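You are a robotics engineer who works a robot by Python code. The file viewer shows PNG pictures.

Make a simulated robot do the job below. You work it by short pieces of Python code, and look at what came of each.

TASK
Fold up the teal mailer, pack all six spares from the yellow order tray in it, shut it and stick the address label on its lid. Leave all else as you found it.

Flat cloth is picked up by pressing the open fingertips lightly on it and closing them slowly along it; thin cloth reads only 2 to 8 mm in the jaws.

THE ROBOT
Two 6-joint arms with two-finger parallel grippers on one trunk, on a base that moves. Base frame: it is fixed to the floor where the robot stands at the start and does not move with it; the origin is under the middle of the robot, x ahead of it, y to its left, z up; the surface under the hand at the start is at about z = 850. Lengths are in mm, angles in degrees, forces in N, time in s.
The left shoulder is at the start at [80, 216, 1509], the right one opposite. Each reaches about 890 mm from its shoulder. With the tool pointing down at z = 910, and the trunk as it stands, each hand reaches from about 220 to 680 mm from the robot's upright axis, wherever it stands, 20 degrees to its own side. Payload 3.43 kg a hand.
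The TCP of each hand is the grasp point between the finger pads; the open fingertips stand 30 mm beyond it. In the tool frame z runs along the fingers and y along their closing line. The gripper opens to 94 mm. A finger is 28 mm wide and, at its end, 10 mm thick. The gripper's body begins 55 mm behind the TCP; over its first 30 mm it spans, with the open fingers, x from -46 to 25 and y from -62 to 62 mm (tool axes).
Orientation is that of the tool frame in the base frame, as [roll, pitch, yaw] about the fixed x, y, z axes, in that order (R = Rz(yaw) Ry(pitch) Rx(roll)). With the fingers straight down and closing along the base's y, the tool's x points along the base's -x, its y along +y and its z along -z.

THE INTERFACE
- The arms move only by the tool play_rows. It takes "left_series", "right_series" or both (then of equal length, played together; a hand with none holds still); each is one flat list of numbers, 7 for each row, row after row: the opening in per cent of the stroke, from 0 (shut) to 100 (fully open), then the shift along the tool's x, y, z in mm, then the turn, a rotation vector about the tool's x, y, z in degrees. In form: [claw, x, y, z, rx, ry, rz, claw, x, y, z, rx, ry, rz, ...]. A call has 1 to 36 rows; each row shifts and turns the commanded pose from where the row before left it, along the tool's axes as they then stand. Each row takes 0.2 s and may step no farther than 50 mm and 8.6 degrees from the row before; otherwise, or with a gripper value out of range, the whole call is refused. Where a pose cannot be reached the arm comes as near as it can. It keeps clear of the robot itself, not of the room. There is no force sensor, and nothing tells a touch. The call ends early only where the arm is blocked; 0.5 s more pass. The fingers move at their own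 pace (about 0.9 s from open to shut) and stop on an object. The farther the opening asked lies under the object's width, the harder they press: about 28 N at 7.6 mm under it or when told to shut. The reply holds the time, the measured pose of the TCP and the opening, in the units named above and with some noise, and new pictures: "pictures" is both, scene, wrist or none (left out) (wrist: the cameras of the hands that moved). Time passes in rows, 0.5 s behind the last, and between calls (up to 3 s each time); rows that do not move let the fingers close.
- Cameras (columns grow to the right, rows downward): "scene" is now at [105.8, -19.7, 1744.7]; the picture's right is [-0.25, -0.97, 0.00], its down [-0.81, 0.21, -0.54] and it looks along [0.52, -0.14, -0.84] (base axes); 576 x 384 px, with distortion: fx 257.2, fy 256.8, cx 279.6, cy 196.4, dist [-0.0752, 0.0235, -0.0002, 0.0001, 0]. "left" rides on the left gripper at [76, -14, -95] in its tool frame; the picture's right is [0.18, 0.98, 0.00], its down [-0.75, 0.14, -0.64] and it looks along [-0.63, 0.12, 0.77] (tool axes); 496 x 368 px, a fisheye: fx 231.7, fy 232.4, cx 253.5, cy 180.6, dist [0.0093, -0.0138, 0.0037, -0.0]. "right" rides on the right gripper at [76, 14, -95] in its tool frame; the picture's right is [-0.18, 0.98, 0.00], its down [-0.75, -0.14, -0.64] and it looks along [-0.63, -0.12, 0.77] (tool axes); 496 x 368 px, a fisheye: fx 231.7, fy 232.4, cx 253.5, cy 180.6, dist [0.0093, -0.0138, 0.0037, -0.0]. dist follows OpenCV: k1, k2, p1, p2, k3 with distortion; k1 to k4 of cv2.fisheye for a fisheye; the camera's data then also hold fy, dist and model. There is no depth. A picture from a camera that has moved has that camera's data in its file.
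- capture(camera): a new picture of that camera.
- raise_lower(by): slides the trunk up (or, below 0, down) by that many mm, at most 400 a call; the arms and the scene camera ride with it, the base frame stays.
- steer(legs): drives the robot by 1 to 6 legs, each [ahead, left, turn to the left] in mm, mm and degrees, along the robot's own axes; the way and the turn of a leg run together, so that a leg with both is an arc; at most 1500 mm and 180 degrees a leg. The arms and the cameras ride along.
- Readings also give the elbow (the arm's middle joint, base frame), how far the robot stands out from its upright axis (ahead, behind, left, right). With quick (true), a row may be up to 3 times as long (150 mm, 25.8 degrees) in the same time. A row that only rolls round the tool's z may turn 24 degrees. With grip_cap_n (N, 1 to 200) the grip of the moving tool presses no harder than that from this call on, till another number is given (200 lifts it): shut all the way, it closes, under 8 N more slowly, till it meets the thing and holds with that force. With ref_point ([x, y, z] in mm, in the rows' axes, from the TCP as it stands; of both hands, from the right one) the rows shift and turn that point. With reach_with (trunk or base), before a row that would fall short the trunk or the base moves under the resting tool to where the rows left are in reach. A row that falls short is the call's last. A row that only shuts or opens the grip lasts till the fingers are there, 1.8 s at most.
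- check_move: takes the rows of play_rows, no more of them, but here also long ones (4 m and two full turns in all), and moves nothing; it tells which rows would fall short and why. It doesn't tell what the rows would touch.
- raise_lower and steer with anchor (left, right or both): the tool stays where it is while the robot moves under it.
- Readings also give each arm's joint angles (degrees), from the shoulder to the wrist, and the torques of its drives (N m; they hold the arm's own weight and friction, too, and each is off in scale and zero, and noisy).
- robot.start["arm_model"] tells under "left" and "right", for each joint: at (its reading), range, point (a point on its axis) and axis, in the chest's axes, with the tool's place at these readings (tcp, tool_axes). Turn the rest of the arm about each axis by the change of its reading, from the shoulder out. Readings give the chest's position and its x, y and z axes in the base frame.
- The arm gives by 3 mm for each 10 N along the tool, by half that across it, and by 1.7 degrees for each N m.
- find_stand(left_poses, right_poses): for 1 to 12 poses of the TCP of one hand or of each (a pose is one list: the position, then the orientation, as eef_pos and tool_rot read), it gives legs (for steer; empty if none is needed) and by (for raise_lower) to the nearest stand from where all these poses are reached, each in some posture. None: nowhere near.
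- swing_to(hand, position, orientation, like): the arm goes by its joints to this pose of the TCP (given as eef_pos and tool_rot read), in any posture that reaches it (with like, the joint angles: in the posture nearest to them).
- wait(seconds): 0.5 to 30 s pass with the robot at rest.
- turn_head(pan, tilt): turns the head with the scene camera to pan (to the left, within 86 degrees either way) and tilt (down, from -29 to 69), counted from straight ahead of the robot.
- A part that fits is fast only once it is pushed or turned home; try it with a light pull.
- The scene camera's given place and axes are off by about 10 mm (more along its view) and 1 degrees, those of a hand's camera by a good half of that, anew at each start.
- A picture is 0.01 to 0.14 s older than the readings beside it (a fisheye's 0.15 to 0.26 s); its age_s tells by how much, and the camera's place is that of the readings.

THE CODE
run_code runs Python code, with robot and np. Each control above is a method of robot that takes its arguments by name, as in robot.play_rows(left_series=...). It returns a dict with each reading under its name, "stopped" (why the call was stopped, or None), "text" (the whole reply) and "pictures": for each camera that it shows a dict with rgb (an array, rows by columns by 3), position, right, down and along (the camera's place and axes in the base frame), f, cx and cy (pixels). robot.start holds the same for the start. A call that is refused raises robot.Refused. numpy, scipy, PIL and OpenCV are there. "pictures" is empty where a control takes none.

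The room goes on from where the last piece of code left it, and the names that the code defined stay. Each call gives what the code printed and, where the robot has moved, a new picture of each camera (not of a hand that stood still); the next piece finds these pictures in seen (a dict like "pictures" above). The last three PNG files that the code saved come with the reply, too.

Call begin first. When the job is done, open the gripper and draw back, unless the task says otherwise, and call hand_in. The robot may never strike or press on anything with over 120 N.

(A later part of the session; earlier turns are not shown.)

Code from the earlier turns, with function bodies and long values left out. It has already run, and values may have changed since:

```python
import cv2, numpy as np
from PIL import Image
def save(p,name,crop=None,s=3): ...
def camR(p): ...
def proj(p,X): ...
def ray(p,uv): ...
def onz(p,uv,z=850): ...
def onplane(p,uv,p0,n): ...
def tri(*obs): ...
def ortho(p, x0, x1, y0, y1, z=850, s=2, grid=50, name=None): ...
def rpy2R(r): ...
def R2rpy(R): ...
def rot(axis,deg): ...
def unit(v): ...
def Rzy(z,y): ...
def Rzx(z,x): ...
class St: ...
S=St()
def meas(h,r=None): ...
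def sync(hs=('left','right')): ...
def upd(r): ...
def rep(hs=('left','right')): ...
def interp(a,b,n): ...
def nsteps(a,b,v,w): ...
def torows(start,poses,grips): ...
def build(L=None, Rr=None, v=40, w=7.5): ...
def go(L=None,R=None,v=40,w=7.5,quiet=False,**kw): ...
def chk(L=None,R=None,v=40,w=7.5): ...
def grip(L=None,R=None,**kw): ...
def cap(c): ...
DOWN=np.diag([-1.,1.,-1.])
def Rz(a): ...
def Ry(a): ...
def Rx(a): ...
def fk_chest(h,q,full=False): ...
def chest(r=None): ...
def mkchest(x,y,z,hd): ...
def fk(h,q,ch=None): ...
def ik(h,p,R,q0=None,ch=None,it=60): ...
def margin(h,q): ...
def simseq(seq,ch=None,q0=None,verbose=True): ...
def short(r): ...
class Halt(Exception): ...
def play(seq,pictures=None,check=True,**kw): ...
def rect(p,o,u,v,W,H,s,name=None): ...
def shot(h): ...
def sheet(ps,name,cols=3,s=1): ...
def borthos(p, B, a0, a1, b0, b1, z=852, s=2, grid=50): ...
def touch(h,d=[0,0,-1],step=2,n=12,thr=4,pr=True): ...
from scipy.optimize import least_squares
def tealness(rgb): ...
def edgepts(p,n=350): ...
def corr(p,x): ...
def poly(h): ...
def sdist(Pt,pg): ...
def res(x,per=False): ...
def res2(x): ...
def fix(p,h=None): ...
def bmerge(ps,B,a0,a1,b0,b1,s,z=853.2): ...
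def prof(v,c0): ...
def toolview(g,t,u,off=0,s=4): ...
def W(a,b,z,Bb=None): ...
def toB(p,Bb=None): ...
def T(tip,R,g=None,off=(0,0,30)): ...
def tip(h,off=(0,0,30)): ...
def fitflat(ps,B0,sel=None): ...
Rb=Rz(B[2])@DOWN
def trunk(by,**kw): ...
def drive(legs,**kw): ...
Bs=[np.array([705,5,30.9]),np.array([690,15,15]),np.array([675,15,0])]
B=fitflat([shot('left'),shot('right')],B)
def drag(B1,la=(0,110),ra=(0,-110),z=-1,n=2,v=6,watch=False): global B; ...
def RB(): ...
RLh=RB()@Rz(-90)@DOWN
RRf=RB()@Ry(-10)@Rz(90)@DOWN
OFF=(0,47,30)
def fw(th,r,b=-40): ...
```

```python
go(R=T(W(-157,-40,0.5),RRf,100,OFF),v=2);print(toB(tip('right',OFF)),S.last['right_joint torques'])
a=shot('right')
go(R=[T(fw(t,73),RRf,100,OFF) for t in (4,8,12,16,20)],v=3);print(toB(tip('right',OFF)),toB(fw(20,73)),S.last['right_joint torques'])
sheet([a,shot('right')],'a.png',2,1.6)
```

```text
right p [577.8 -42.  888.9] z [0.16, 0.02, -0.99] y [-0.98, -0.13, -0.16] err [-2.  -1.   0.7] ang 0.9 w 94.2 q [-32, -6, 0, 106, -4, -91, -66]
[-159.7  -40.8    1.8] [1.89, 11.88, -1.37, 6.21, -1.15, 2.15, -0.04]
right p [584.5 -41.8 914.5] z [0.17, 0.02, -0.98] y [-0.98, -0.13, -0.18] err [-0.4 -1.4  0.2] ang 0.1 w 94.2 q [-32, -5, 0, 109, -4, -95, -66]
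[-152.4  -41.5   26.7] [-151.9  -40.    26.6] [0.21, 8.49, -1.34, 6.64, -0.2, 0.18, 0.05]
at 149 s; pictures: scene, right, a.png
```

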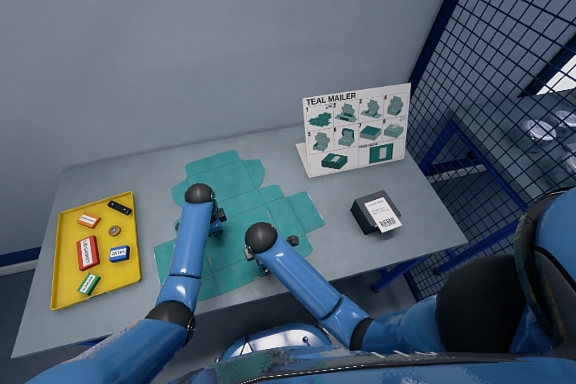

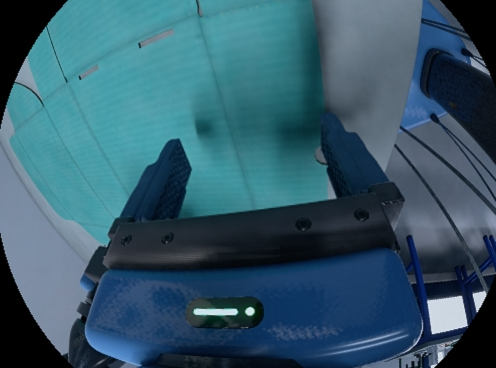

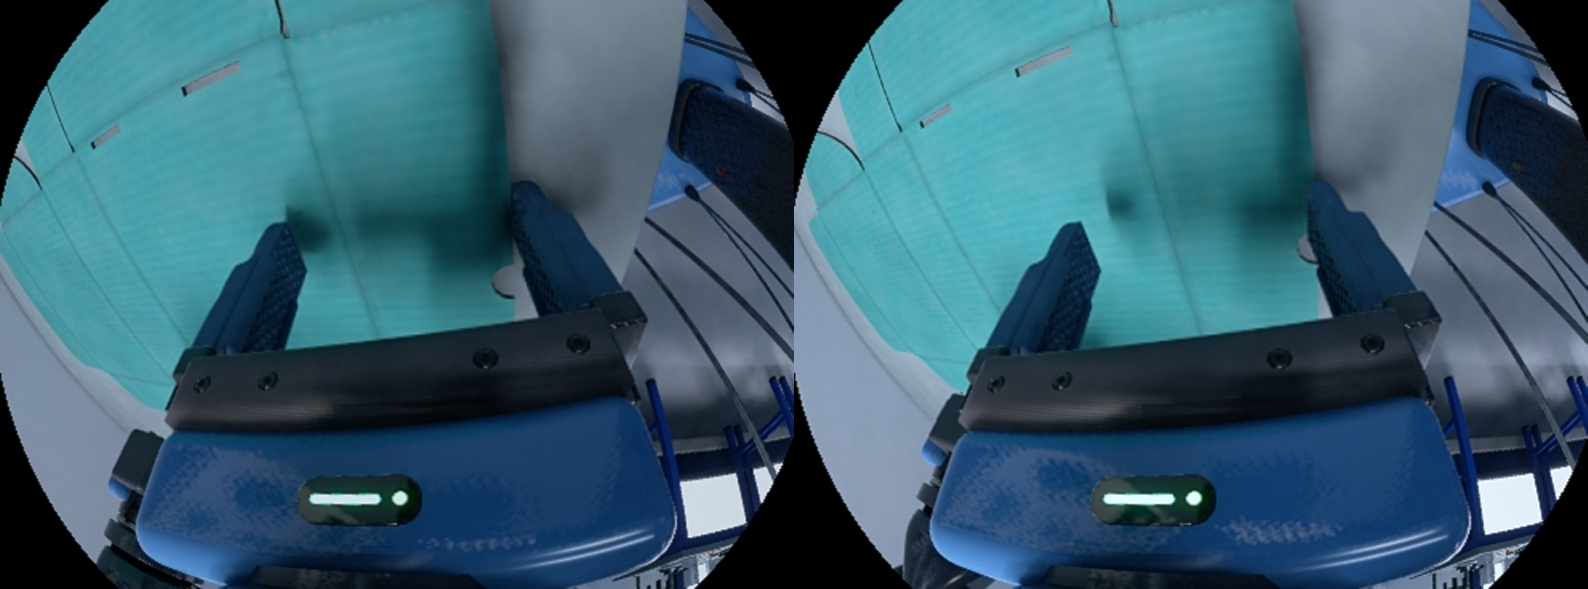

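```python
B=fitflat([shot('left'),shot('right')],B)
RRf=RB()@Ry(-3.5)@Rz(90)@DOWN
go(R=[T(W(-167,-40,25),RRf,100,OFF),T(W(-167,-40,6),RRf,100,OFF)],quiet=True)
go(R=[T(W(-166,-40,0),RRf,100,OFF),T(W(-156,-40,-.5),RRf,100,OFF)],v=2,quiet=True);print(toB(tip('right',OFF)),S.last['right_joint torques'])
ps=[shot('right')]
for t in (3,6,10):
    go(R=T(fw(t,72),RRf,100,OFF),v=2,quiet=True);print(toB(tip('right',OFF)),toB(fw(t,72)),S.last['right_joint torques']);ps.append(shot('right'))
sheet([p['rgb'][20:240,160:420] for p in ps],'a.png',2,2.6)
```

```text
fit [694.6  13.    8.8] med 1.00
[-161.5  -39.7    0.5] [2.26, 15.91, -0.91, 7.87, -0.55, 3.58, 0.09]
[-157.5  -41.5    3.4] [-155.2  -40.     5.4] [0.25, 15.56, -0.98, 8.54, 0.17, 2.46, 0.25]
[-158.   -42.4    6.8] [-154.9  -40.     9.1] [1.06, 14.21, -1.09, 8.81, 0.05, 2.18, 0.25]
[-156.7  -42.    12.9] [-154.2  -40.    14.1] [1.39, 15.55, -0.65, 7.76, -0.11, 2.22, 0.08]
at 158 s; pictures: scene, right, a.png
```

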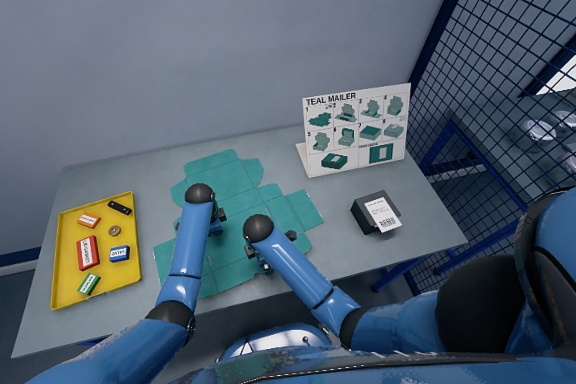

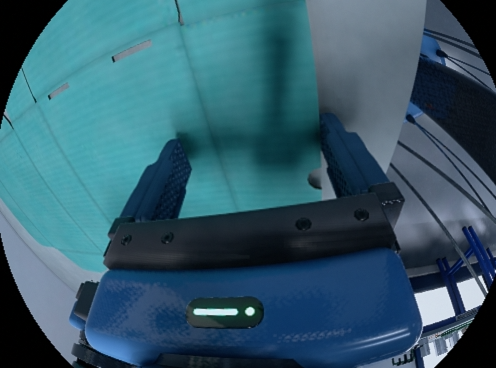

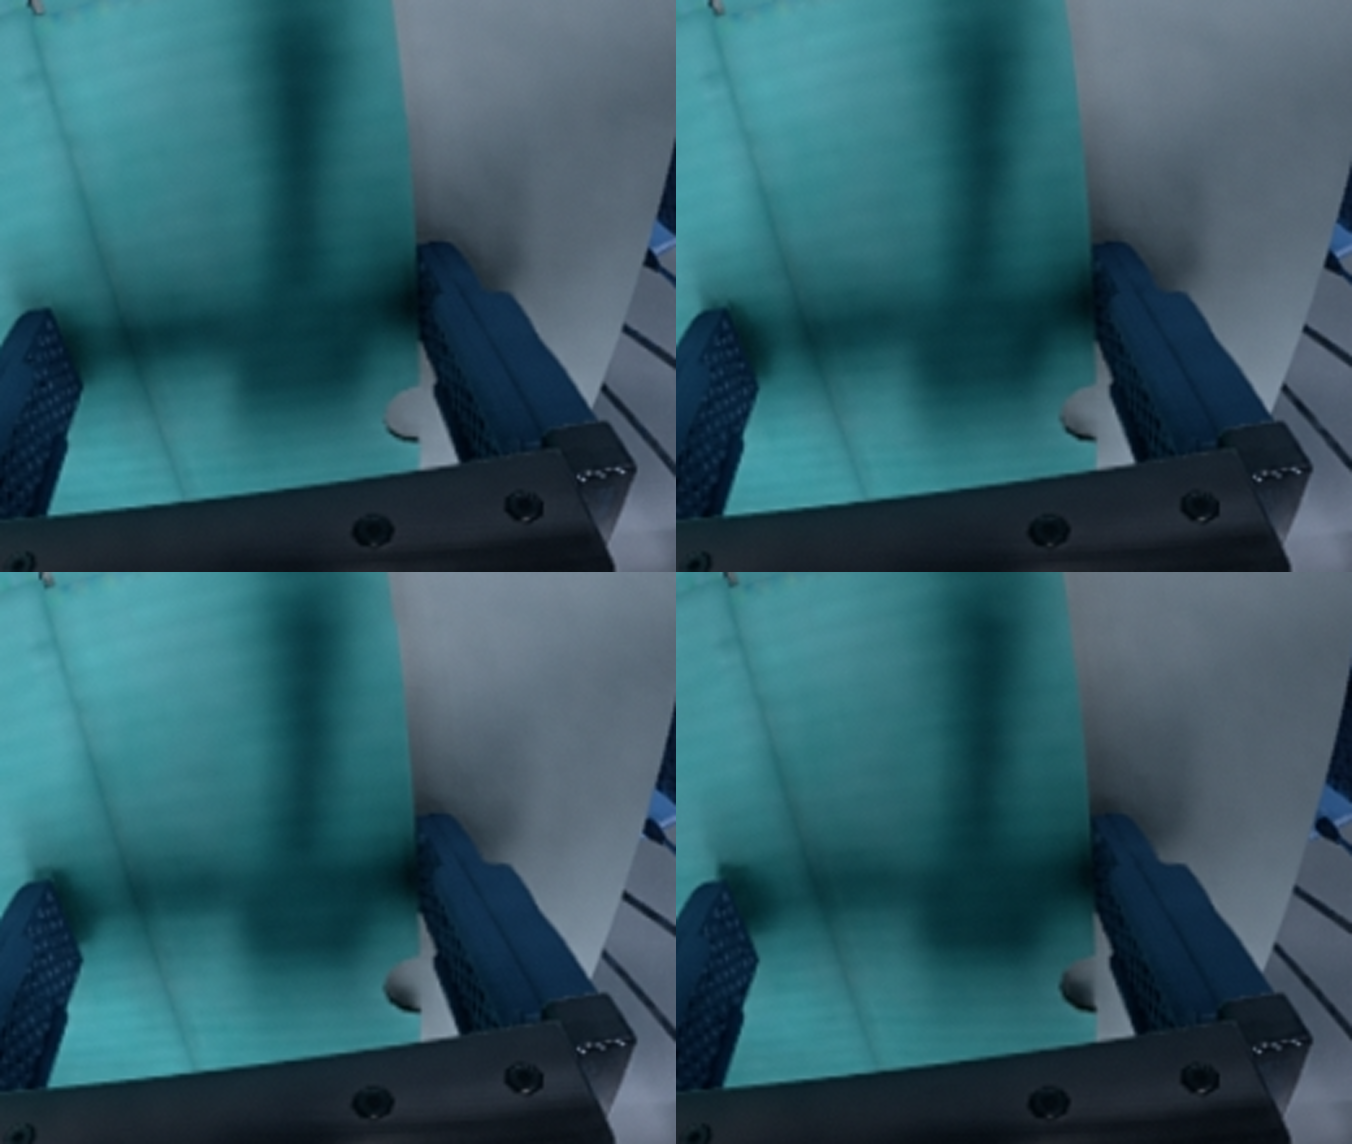

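```python
B[:2]+= (RB()@[3,0,0])[:2]
go(R=[T(fw(t,r),RRf,100,OFF) for t,r in ((15,73.5),(20,73.5),(28,74),(36,74.5),(45,75),(55,74),(65,70),(75,65),(83,62),(90,60))],v=5,quiet=True);print(toB(tip('right',OFF)),S.last['right_joint torques'])
ps=[shot('right'),shot('left')]
go(R=T(fw(90,60)+RB()@[-45,0,0],RRf,100,OFF),v=8,quiet=True)
ps+=[shot('right'),shot('left')]
sheet(ps,'a.png',2,1.5)
```

```text
[-82.4 -40.9  60.8] [0.92, 12.81, -1.02, 6.74, -0.06, 0.14, 0.0]
at 168 s; pictures: scene, right, a.png
```

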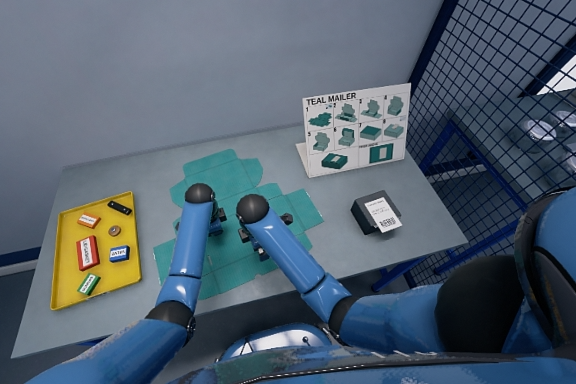

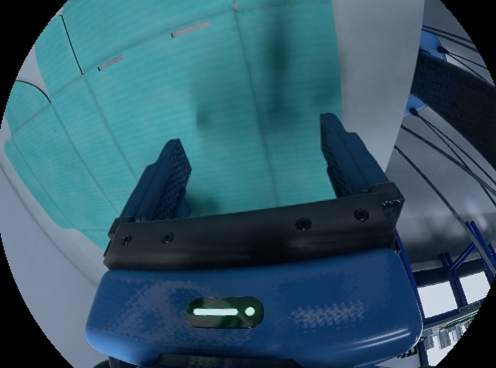

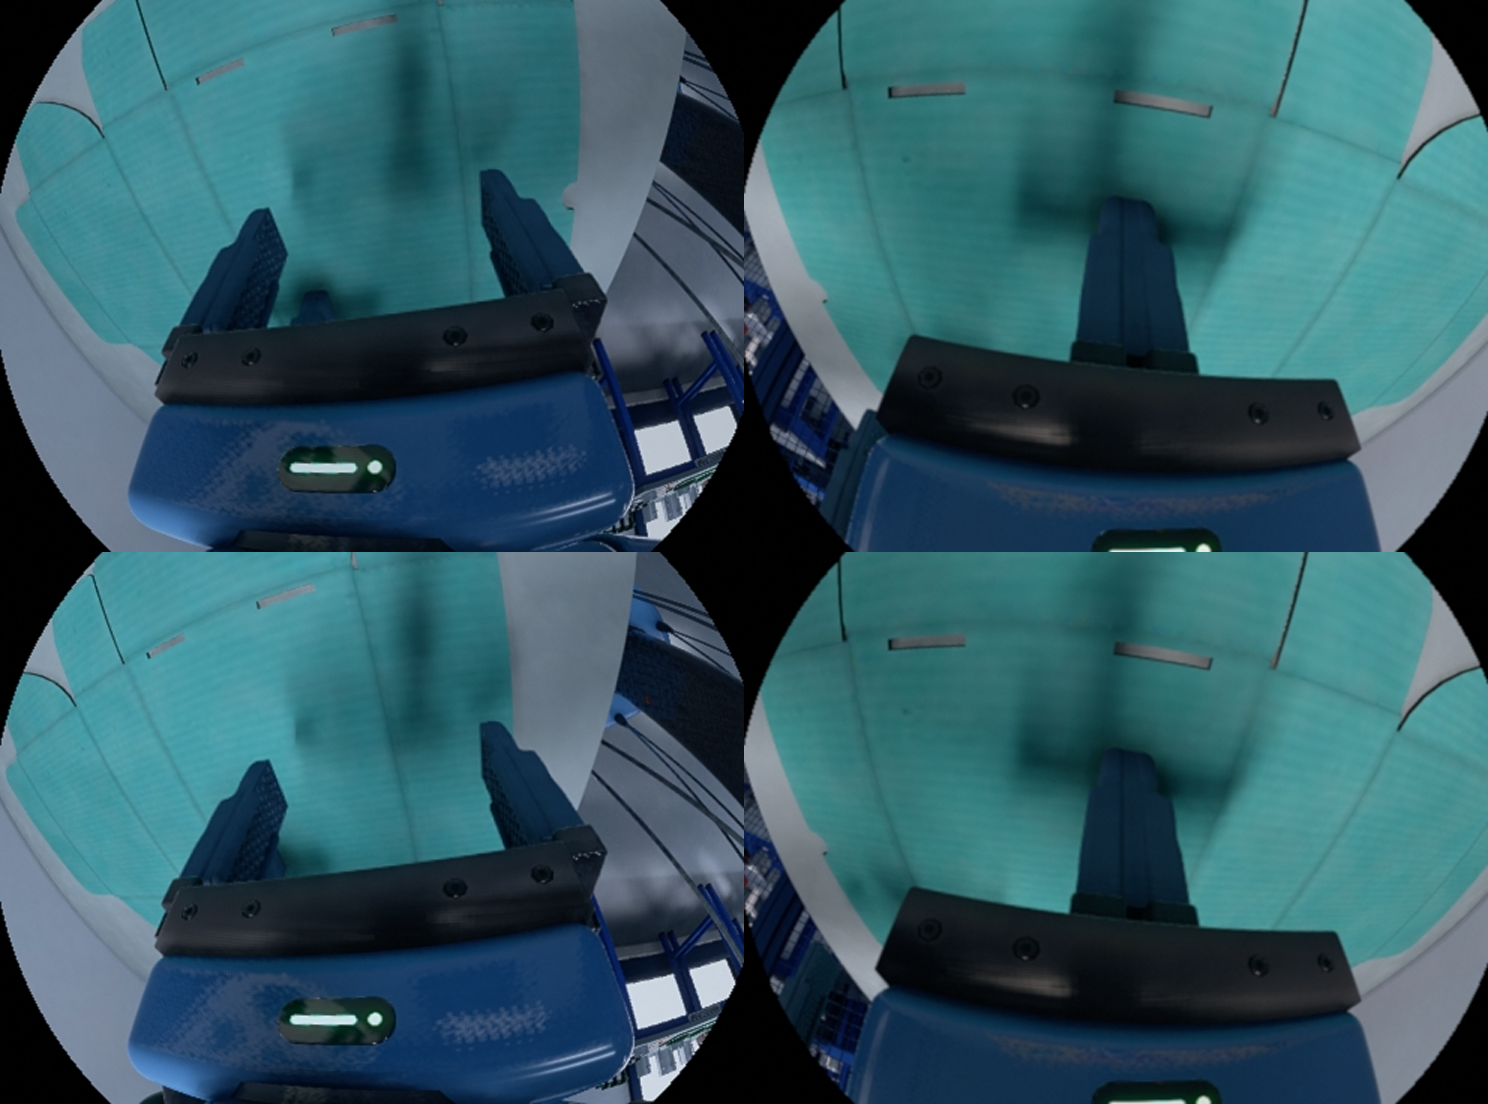

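```python
B=fitflat([shot('left'),shot('right')],B)
RRf=RB()@Ry(-3.5)@Rz(90)@DOWN
go(R=[T(W(-165,-40,40),RRf,100,OFF),T(W(-165,-40,6),RRf,100,OFF)],quiet=True)
go(L=(S.cmd['left'][0]-[0,0,5],),R=[T(W(-165,-40,0),RRf,100,OFF)],v=2,quiet=True)
def padtip(h,s=1): return tip(h,(0,s*S.last[h+'_grip_width']/2,30))
print(toB(padtip('right')),S.last['right_joint torques'],S.last['left_joint torques'])
grip(R=0,grip_cap_n=5)
print(toB(padtip('right')),S.last['right_joint torques'],S.last['right_grip_width'])
ps=[shot('right')]
for t in (5,12,20):
    go(R=T(fw(t,81),RRf,0,OFF),v=2,quiet=True);print(toB(padtip('right')),toB(fw(t,77.7)),S.last['right_joint torques'],S.last['right_grip_width']);ps.append(shot('right'))
sheet([p['rgb'][20:240,160:420] for p in ps],'a.png',2,2.6)
```

```text
fit [698.1  15.7   9.6] med 1.00
[-165.1  -40.    -0.8] [0.1, 8.15, -0.71, 5.06, 0.21, 0.09, -0.01] [-2.2, 2.21, -0.02, -1.71, 0.63, -0.98, -0.04]
right p [583.1 -43.8 883. ] z [0.05, 0.0, -1.0] y [-0.98, -0.17, -0.05] err [-3.5 -0.   0.2] ang 0.6 w 77.0 q [-30, -2, 0, 101, -1, -96, -70]
[-160.2  -39.7    1. ] [1.62, 12.64, -0.8, 7.2, -0.67, 1.61, 0.03] 77.0
[-159.6  -41.4    6.9] [-160.7  -40.     8.4] [0.52, 15.84, -1.22, 8.42, -0.18, 2.44, 0.26] 77.4
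[-143.   -40.8   18.6] [-159.3  -40.    17.8] [0.63, 10.23, -0.96, 5.89, -0.09, 0.15, 0.08] 60.8
[-123.6  -40.8   30.7] [-156.3  -40.    28.2] [0.74, 9.13, -0.14, 6.06, -0.13, 0.09, -0.01] 21.7
at 184 s; pictures: scene, right, a.png
```

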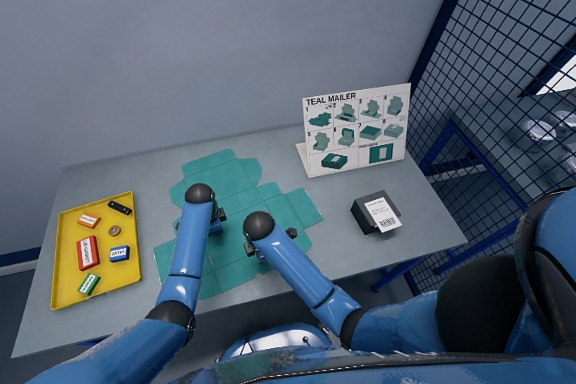

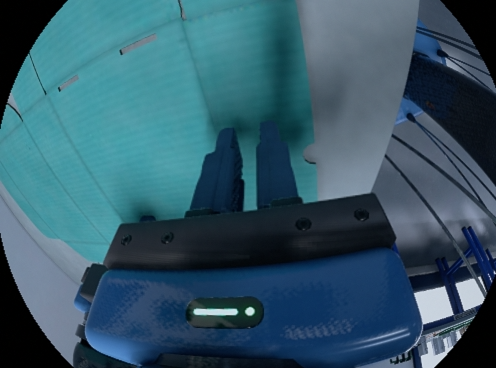

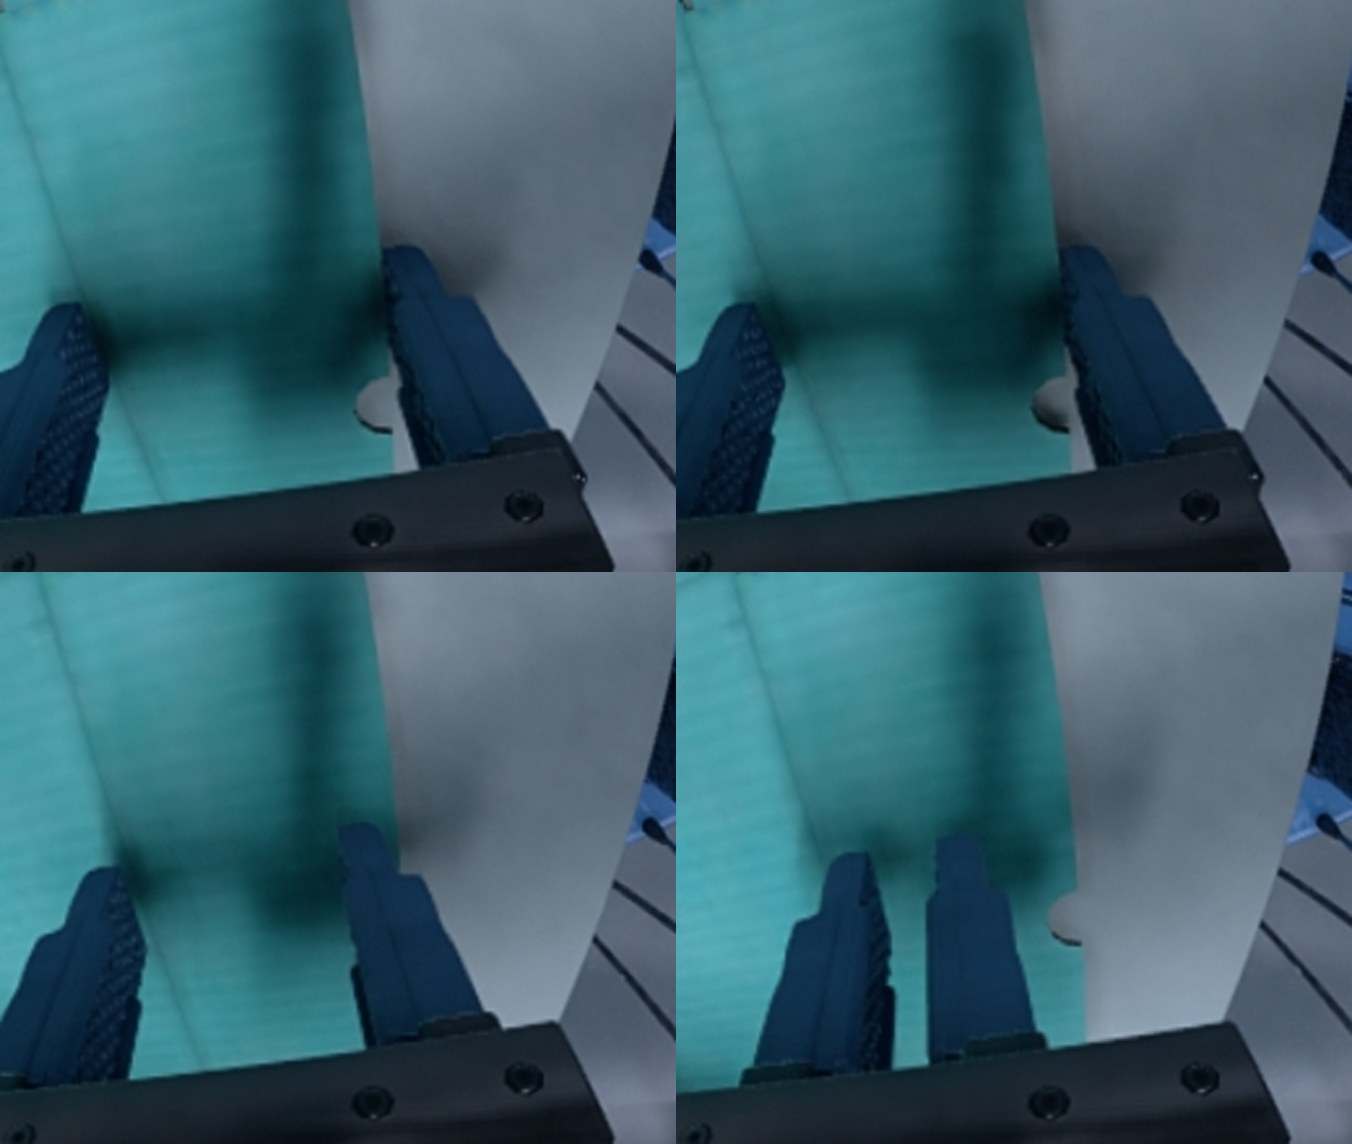

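```python
grip(R=100,quiet=True)
B=fitflat([shot('left'),shot('right')],B)
def Rf(phi): return RB()@Ry(-phi)@Rz(90)@DOWN
go(R=[T(W(-165,-40,30),Rf(3),100,OFF),T(W(-165,-40,6),Rf(3),100,OFF)],quiet=True)
go(R=[T(W(-165,-40,-1),Rf(3),100,OFF)],v=2,quiet=True)
grip(R=0,grip_cap_n=7,quiet=True)
w=S.last['right_grip_width'];print(toB(padtip('right')),S.last['right_joint torques'],w)
O2=(0,w/2,30)
seq=[T(fw(t,r)-[0,0,1.5],Rf(ph),0,O2) for t,r,ph in ((8,74,10),(20,73,18),(32,71,26),(44,67,30),(56,62,30))]
play({'right':seq});print(toB(padtip('right')),S.last['right_joint torques'],S.last['right_grip_width'])
```

```text
fit [700.6  13.6  10.7] med 0.75
[-159.8  -42.3   -0.1] [1.78, 13.59, -0.85, 7.86, -0.57, 2.26, -0.01] 78.9
[-110.4  -39.4   55. ] [1.04, 7.29, -1.09, 6.17, -0.24, 0.68, -0.05] 63.7
at 196 s; pictures: scene, right
```

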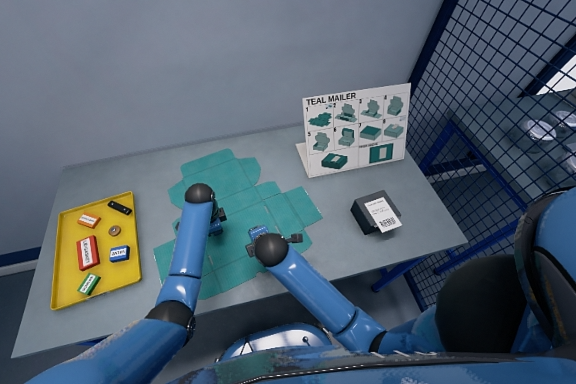

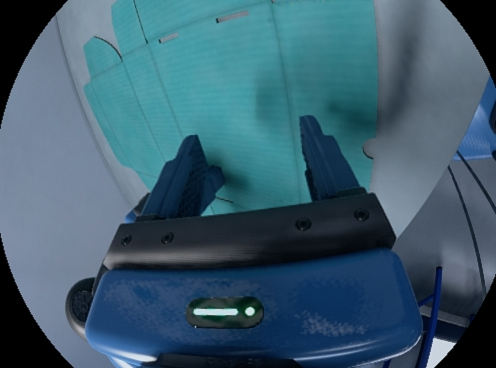

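```python
grip(R=100,grip_cap_n=200,quiet=True)
go(L=(S.cmd['left'][0]+[0,0,70],),quiet=True)
B=fitflat([shot('left'),shot('right')],B)
Rb=RB()@DOWN
go(L=[T(W(105,238,70),Rb,0),T(W(105,238,8),Rb,0)],R=[T(W(105,-238,70),Rb,0),T(W(105,-238,8),Rb,0)])
go(L=T(W(105,238,-1),Rb,0),R=T(W(105,-238,-1),Rb,0),v=3,quiet=True)
Bs=[B.copy(),np.array([650,10,2]),np.array([600,10,0])]
go(L=[T(W(94,238,-1,b),Rz(b[2])@DOWN) for b in Bs],R=[T(W(94,-238,-1,b),Rz(b[2])@DOWN) for b in Bs],v=10,w=3)
B=Bs[-1]
go(L=[T(W(100,238,10),DOWN),T(W(60,200,90),DOWN,100)],R=[T(W(100,-238,10),DOWN),T(W(60,-200,90),DOWN,100)],quiet=True)
B=fitflat([shot('left'),shot('right')],B)
```

```text
fit [704.3  10.8  12.5] med 1.51
left p [755.  263.6 886.8] z [0.0, -0.0, -1.0] y [-0.21, 0.98, -0.0] err [-0.3 -2.3 -1.2] ang 0.2 w 0.0 q [6, 20, 0, 73, 0, -93, 7]
right p [ 861.6 -197.8  887.8] z [0.0, 0.0, -1.0] y [-0.22, 0.98, 0.0] err [ 3.2  1.  -0.2] ang 0.3 w 0.0 q [-2, 45, 0, 30, 0, -75, -11]
left p [694.5 247.3 879.9] z [0.0, -0.0, -1.0] y [-0.0, 1.0, -0.0] err [ 0.5 -0.7  0.9] ang 0.3 w 0.0 q [4, 10, 0, 87, 0, -96, -4]
right p [ 696.8 -227.3  880.1] z [0.01, -0.0, -1.0] y [0.0, 1.0, -0.0] err [2.8 0.7 1.1] ang 0.5 w 0.0 q [2, 10, 0, 86, 0, -96, -2]
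left small margin 1.6 [  -1.     6.3    0.   107.    -0.  -113.4    0.9]
right small margin 1.7 [  -3.7    6.3    0.   107.     0.  -113.3    3.8]
fit [601.1  13.1   0.4] med 0.28
at 213 s; pictures: scene, right, left
```

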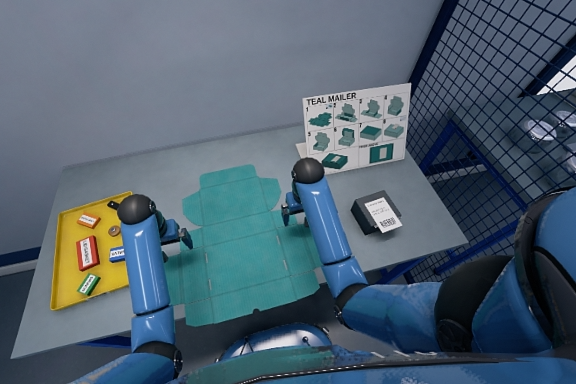

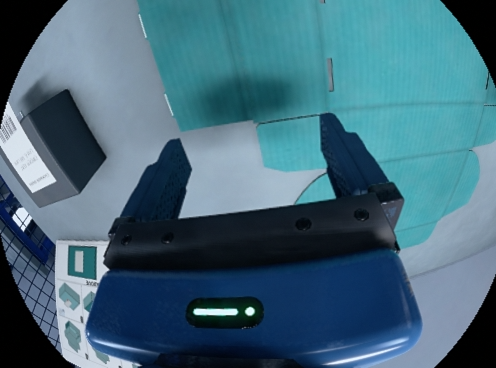

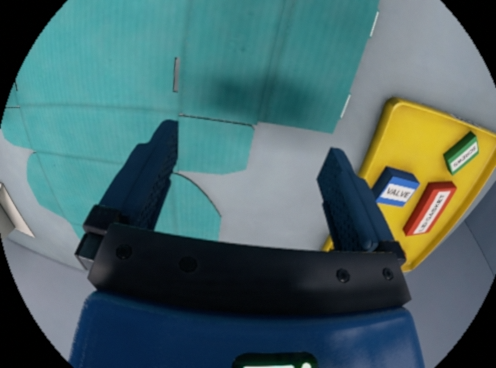

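```python
drive([[-130,0,0]])
RLh=RB()@Rz(-90)@DOWN
O15=(0,47,15)
def fw(th,r,b=-45):
    t=np.radians(th); return W(-83.3-r*np.cos(t),b,1.6+r*np.sin(t))
go(L=[T(W(20,85,60),RLh,0),T(W(20,85,10),RLh,0)],R=[T(W(-200,-120,60),Rf(20),100,O15),T(W(-195,-45,20),Rf(50),100,O15)])
go(L=T(W(20,85,-5),RLh,0),R=[T(W(-185,-45,-8),Rf(50),100,O15),T(W(-161,-45,-8),Rf(50),100,O15)],v=6)
print(S.last['right_joint torques'])
print(onz(fix(shot('scene')),[(100,338),(350,286)],850))
```

```text
base [70.8, -1.9, 0.2] None
left small margin 2.1 [  -1.9    7.4    0.   105.5   -0.1 -112.9   -5. ]
right small margin 2.9 [  -5.6    5.     0.   107.9   -1.2 -112.1   -1.7]
left p [621.   99.  891.1] z [-0.0, 0.0, -1.0] y [1.0, 0.01, -0.0] err [0.5 0.8 1.1] ang 0.1 w 0.0 q [-14, 22, 0, 72, 0, -93, -75]
right p [428.  -34.7 914.6] z [0.77, 0.0, -0.64] y [-0.64, -0.01, -0.77] err [ 2.8 -1.6 -1. ] ang 0.4 w 93.8 q [-56, -22, 0, 111, -45, -64, -23]
left p [620.6  98.  881.7] z [0.0, 0.0, -1.0] y [1.0, 0.01, 0.0] err [ 0.1 -0.2  6.7] ang 0.1 w 0.0 q [-14, 22, 0, 69, 0, -91, -76]
right p [460.7 -33.5 888.7] z [0.77, 0.0, -0.64] y [-0.64, -0.01, -0.77] err [ 1.5 -0.6  1.1] ang 0.4 w 93.8 q [-49, -18, 0, 103, -44, -57, -25]
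[0.75, 4.76, -0.79, 6.45, -0.65, 0.42, -0.01]
[[ 346.1  466.9  850. ]
 [ 307.9 -286.4  850. ]]
at 222 s; pictures: scene, right, left
```

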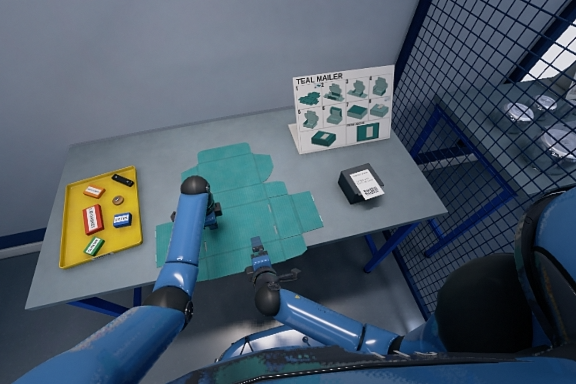

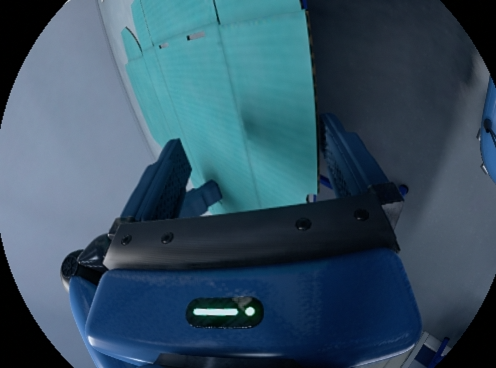

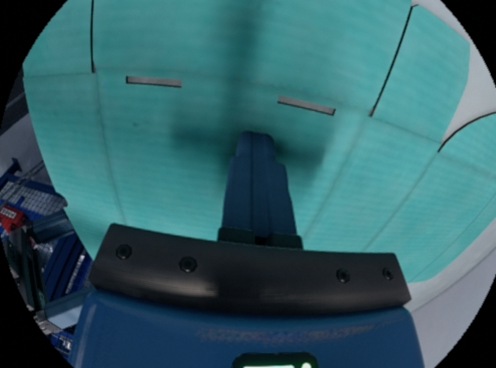

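```python
ps=[]
for t in (0,12,25,40):
    go(R=T(fw(t,77),Rf(50),100,O15),v=6,quiet=True);print(t,toB(tip('right',O15)),S.last['right_joint torques'])
ps.append(shot('right'))
for t,ph in ((55,45),(72,38),(90,30)):
    go(R=T(fw(t,62),Rf(ph),100,OFF),v=6,quiet=True);print(t,toB(tip('right',OFF)),S.last['right_joint torques'])
ps+=[shot('right'),shot('left')]
sheet(ps,'a.png',3,1)
```

```text
0 [-158.3  -44.6    0.4] [0.03, 6.1, -1.25, 7.34, -0.87, 0.8, -0.04]
12 [-156.5  -43.9   16.9] [0.6, 5.94, -0.79, 7.77, -1.21, 1.02, 0.05]
25 [-153.9  -46.7   32.6] [0.46, 7.14, -1.37, 9.31, -1.18, 1.04, 0.0]
40 [-141.7  -46.8   49.6] [0.78, 8.28, -0.85, 9.05, -1.23, 1.59, 0.08]
55 [-119.9  -45.5   50.5] [0.62, 10.43, -1.0, 9.21, -1.04, 1.78, 0.13]
72 [-102.8  -47.1   58.3] [0.51, 10.82, -1.05, 8.34, -0.5, 1.61, 0.18]
90 [-82.6 -44.5  63.1] [1.68, 11.94, -0.89, 6.75, -0.54, 1.23, 0.08]
at 231 s; pictures: scene, right, a.png
```

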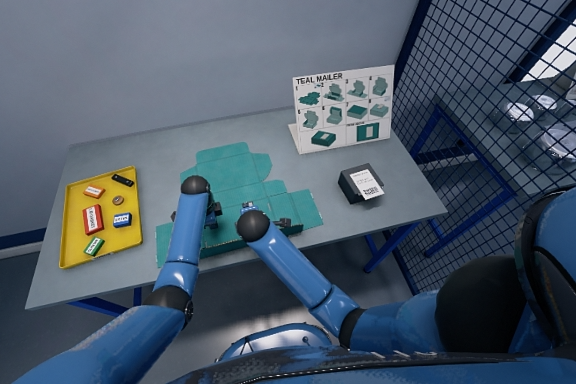

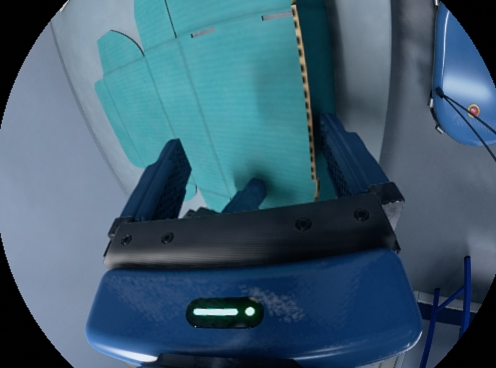

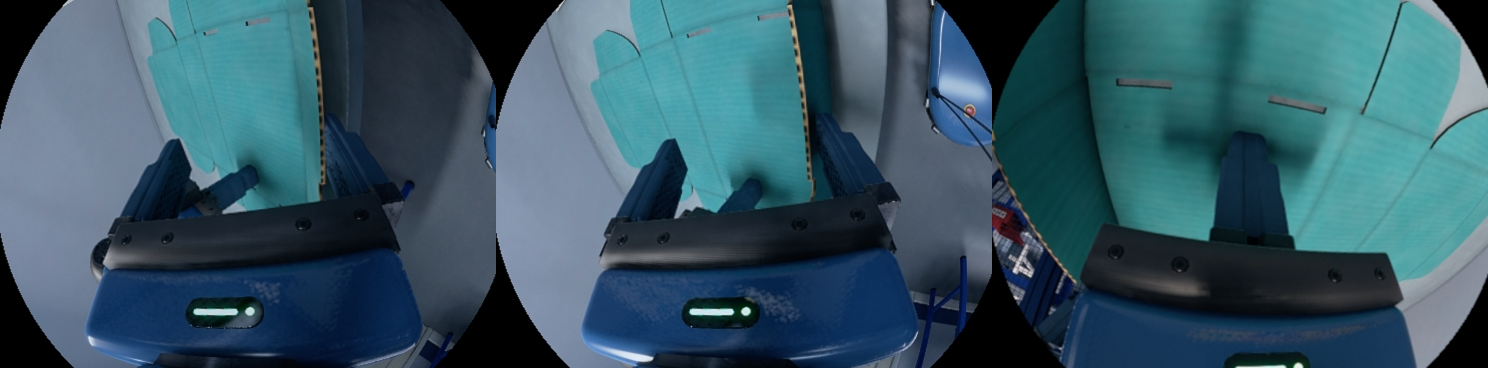

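```python
src5=r'''
def mir(p): return [(a,-b) for a,b in p]
PAN={}
def addp(n,par,pt,ax,pg): PAN[n]=(par,np.array(list(pt)+[1.65]),np.array(ax,float),np.array(pg,float))
addp('bot',None,(0,0),(1,0,0),[(-83.3,-128.3),(-83.3,128.3),(83.3,128.3),(83.3,-128.3)])
addp('F','bot',(-83.3,0),(0,1,0),[(-83.3,-125.2),(-161,-125.2),(-161,125.2),(-83.3,125.2)])
addp('K','bot',(83.3,0),(0,-1,0),[(83.3,-125.2),(161.3,-125.2),(161.3,125.2),(83.3,125.2)])
addp('lid','K',(161.3,0),(0,-1,0),[(161.3,-117),(324.8,-117),(324.8,117),(161.3,117)])
addp('tuck','lid',(324.8,0),(0,-1,0),[(324.8,-112.5),(382,-111.5),(392,-103.6),(396.4,-92),(396.4,92),(392,103.6),(382,111.5),(324.8,112.5)])
for s,n in ((1,'L'),(-1,'R')):
    f=(lambda p:p) if s>0 else mir
    ear=[(87,125.2),(87,205),(143,205),(155,180),(159,125.2)]
    addp('fe'+n,'F',(0,125.2*s),(s,0,0),f([(-a,b) for a,b in ear]))
    addp('ke'+n,'K',(0,125.2*s),(s,0,0),f(ear))
    addp('s'+n,'bot',(0,128.3*s),(s,0,0),f([(-85,128.3),(-85,205),(85,205),(85,128.3)]))
    addp('p'+n,'s'+n,(0,205*s),(s,0,0),f([(-82,205),(-82,212.5),(82,212.5),(82,205)]))
    addp('i'+n,'p'+n,(0,212.5*s),(s,0,0),f([(-81.3,212.5),(-78.6,287.7),(78.6,287.7),(81.3,212.5)]))
    addp('d'+n,'lid',(0,117*s),(s,0,0),f([(163,117),(166.8,131),(178.3,148.3),(199,165.6),(233,185),(294.6,185.3),(318.6,117)]))
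ANG={n:0. for n in PAN}
def frames(ang=None,Bb=None):
    ang={**ANG,**(ang or {})};Bb=B if Bb is None else Bb;out={}
    for n,(par,pt,ax,pg) in PAN.items():
        if par is None: out[n]=(Rz(Bb[2]),np.array([Bb[0],Bb[1],850.]));continue
        Rp,tp=out[par];R=rot(ax,ang[n]);out[n]=(Rp@R,Rp@(pt-R@pt)+tp)
    return out
def PP(n,a,b,z=1.65,ang=None,Bb=None):
    R,t=frames(ang,Bb)[n];return R@np.array([a,b,z],float)+t
def overlay(p,ang=None,Bb=None,s=3,only=None,crop=None,gam=.75,z=1.65):
    q=fix(p);fr=frames(ang,Bb)
    im=cv2.resize(np.ascontiguousarray(p['rgb']),None,fx=s,fy=s,interpolation=cv2.INTER_CUBIC)
    im=np.clip(255*(im/255.)**gam,0,255).astype(np.uint8)
    for n,(par,pt,ax,pg) in PAN.items():
        if only is not None and n not in only: continue
        R,t=fr[n];col=(255,0,0) if n in('bot','F','K') else (255,255,0) if n[1:2]=='e' else (255,0,255)
        pgs=[pg]
        if n=='bot': pgs+=[np.array([(27*i,119.5*j),(62*i,119.5*j),(62*i,124*j),(27*i,124*j)]) for i in(1,-1) for j in (1,-1)]
        for k,g in enumerate(pgs):
          for a,b in zip(g,np.roll(g,-1,0)):
            m=max(2,int(np.linalg.norm(a-b)/4));X=np.c_[np.linspace(a,b,m),np.full(m,3.3 if k else z)]@R.T+t
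            ok=(X-q['position'])@q['along']>(-20 if q['model']=='fisheye' else 20)
            for u in (proj(q,X)[ok]+.5)*s-.5:
                if abs(u).max()<1e4: cv2.circle(im,(int(u[0]+.5),int(u[1]+.5)),1,col,-1)
    if crop: im=im[int(crop[1]*s):int(crop[3]*s),int(crop[0]*s):int(crop[2]*s)]
    return im
def put(im,name): Image.fromarray(im).save(name)
def solve(cl,free,ang=None,Bb=None,apply=True):
    # cl: (pic,panel,(a,b[,z]) or ((a,b),(a,b)) line,(u,v))
    global B
    ang={**ANG,**(ang or {})};Bb=np.array(B if Bb is None else Bb,float)
    fb=[k for k in free if k in ('x','y','yaw')];fa=[k for k in free if k not in fb];ix={'x':0,'y':1,'yaw':2}
    def un(x):
        b=Bb.copy();a=dict(ang)
        for k,v in zip(fb+fa,x):
            if k in ix: b[ix[k]]=v
            else: a[k]=v
        return a,b
    qs=[fix(c[0]) for c in cl]
    def f(x):
        a,b=un(x);fr=frames(a,b);o=[]
        for q,(p,n,pt,uv) in zip(qs,cl):
            R,t=fr[n];pt=np.array(pt,float)
            if pt.ndim==1: o+=list(proj(q,R@np.r_[pt,1.65][:3]+t)[0]-uv)
            else:
                A,Bq=[R@np.r_[e,1.65][:3]+t-q['position'] for e in pt];o.append(unit(np.cross(A,Bq))@ray(q,uv)[0]*q['f'])
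        return np.array(o)
    s=least_squares(f,[Bb[ix[k]] for k in fb]+[ang[k] for k in fa],loss='soft_l1',f_scale=2)
    a,b=un(s.x);print({k:round(float(v),1) for k,v in zip(fb+fa,s.x)},'res',f(s.x))
    if apply: ANG.update(a);B=b
    return a,b
'''
open('h5.py','w').write(src5); exec(src5)
p90=ps[1]
put(overlay(p90,{'F':90},s=2.5),'a.png')
go(R=T(fw(90,62)+[-55,0,-10],Rf(30),100,OFF),v=8,quiet=True)
pa=shot('right');pb=shot('left')
sheet([overlay(pa,{'F':60},s=1.6),overlay(pb,{'F':60},s=1.6)],'b.png')
```

```text
at 233 s; pictures: scene, right, a.png, b.png
```

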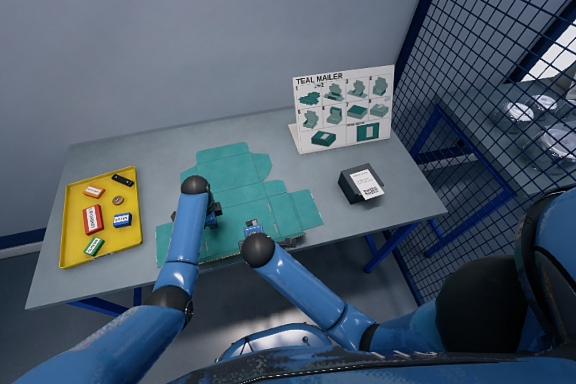

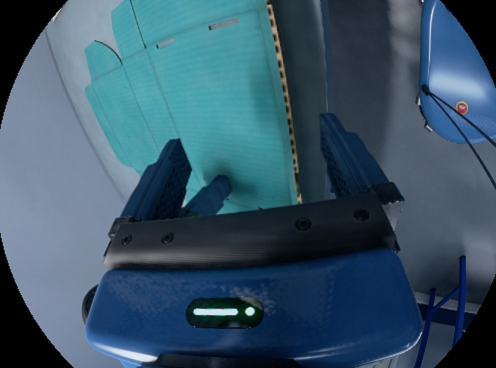

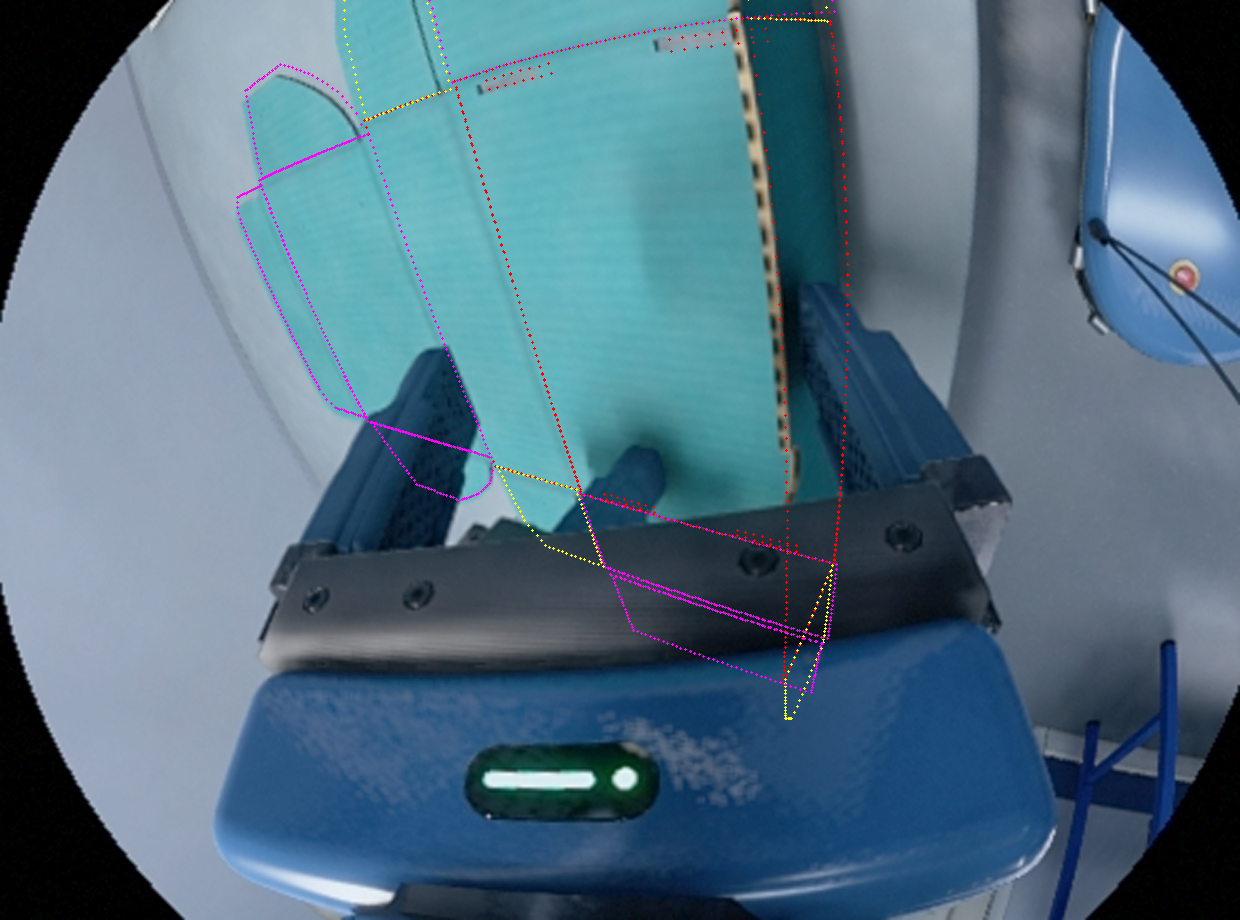

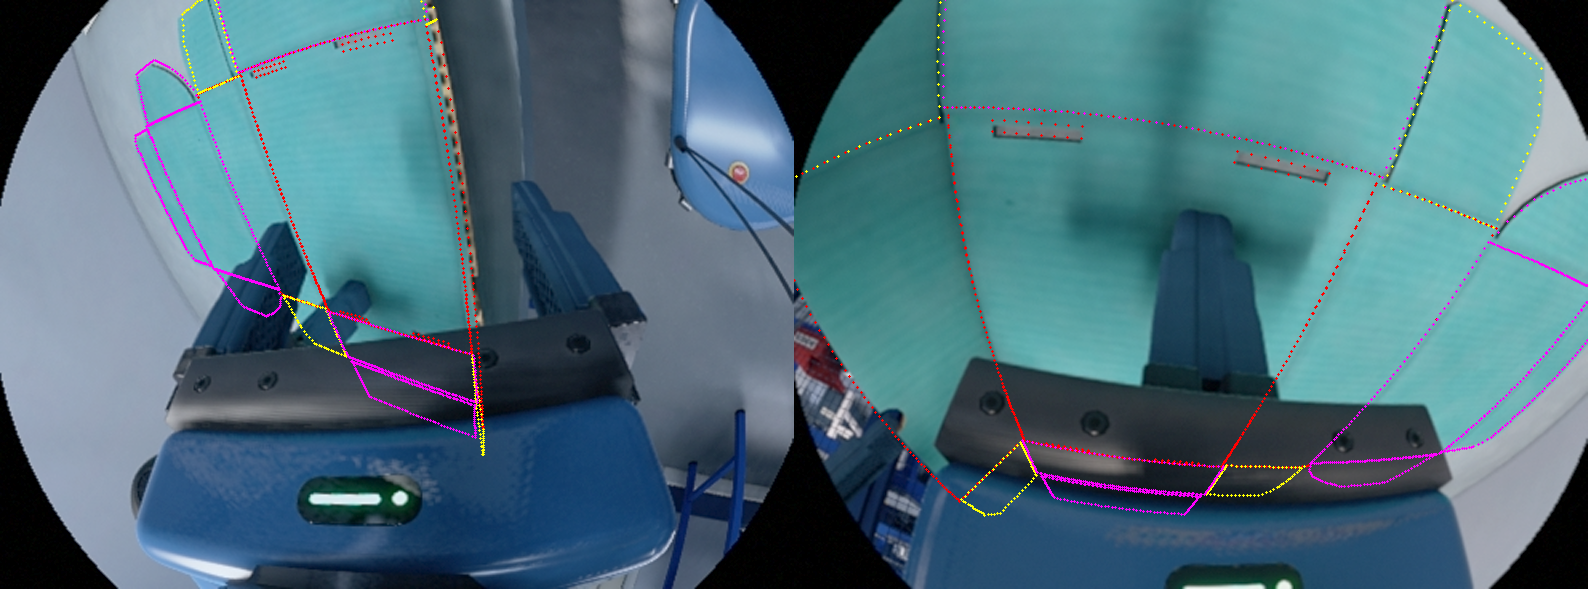

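```python
go(R=[T(fw(t,62),Rf(30),100,OFF) for t in (58,75,90,105,115,123)],v=8,quiet=True);print(toB(tip('right',OFF)),S.last['right_joint torques'])
p1=shot('right');p1l=shot('left')
go(R=[T(fw(t,62),Rf(30),100,OFF) for t in (105,90,70)],v=8,quiet=True)
pa=shot('right');pb=shot('left')
sheet([overlay(p1,{'F':125},s=1.6),overlay(p1l,{'F':125},s=1.6),overlay(pa,{'F':90},s=1.6),overlay(pb,{'F':90},s=1.6)],'b.png',2)
```

```text
[-49.2 -45.2  54.9] [1.27, 13.32, -0.56, 6.3, -0.85, 1.24, 0.12]
at 241 s; pictures: scene, right, b.png
```

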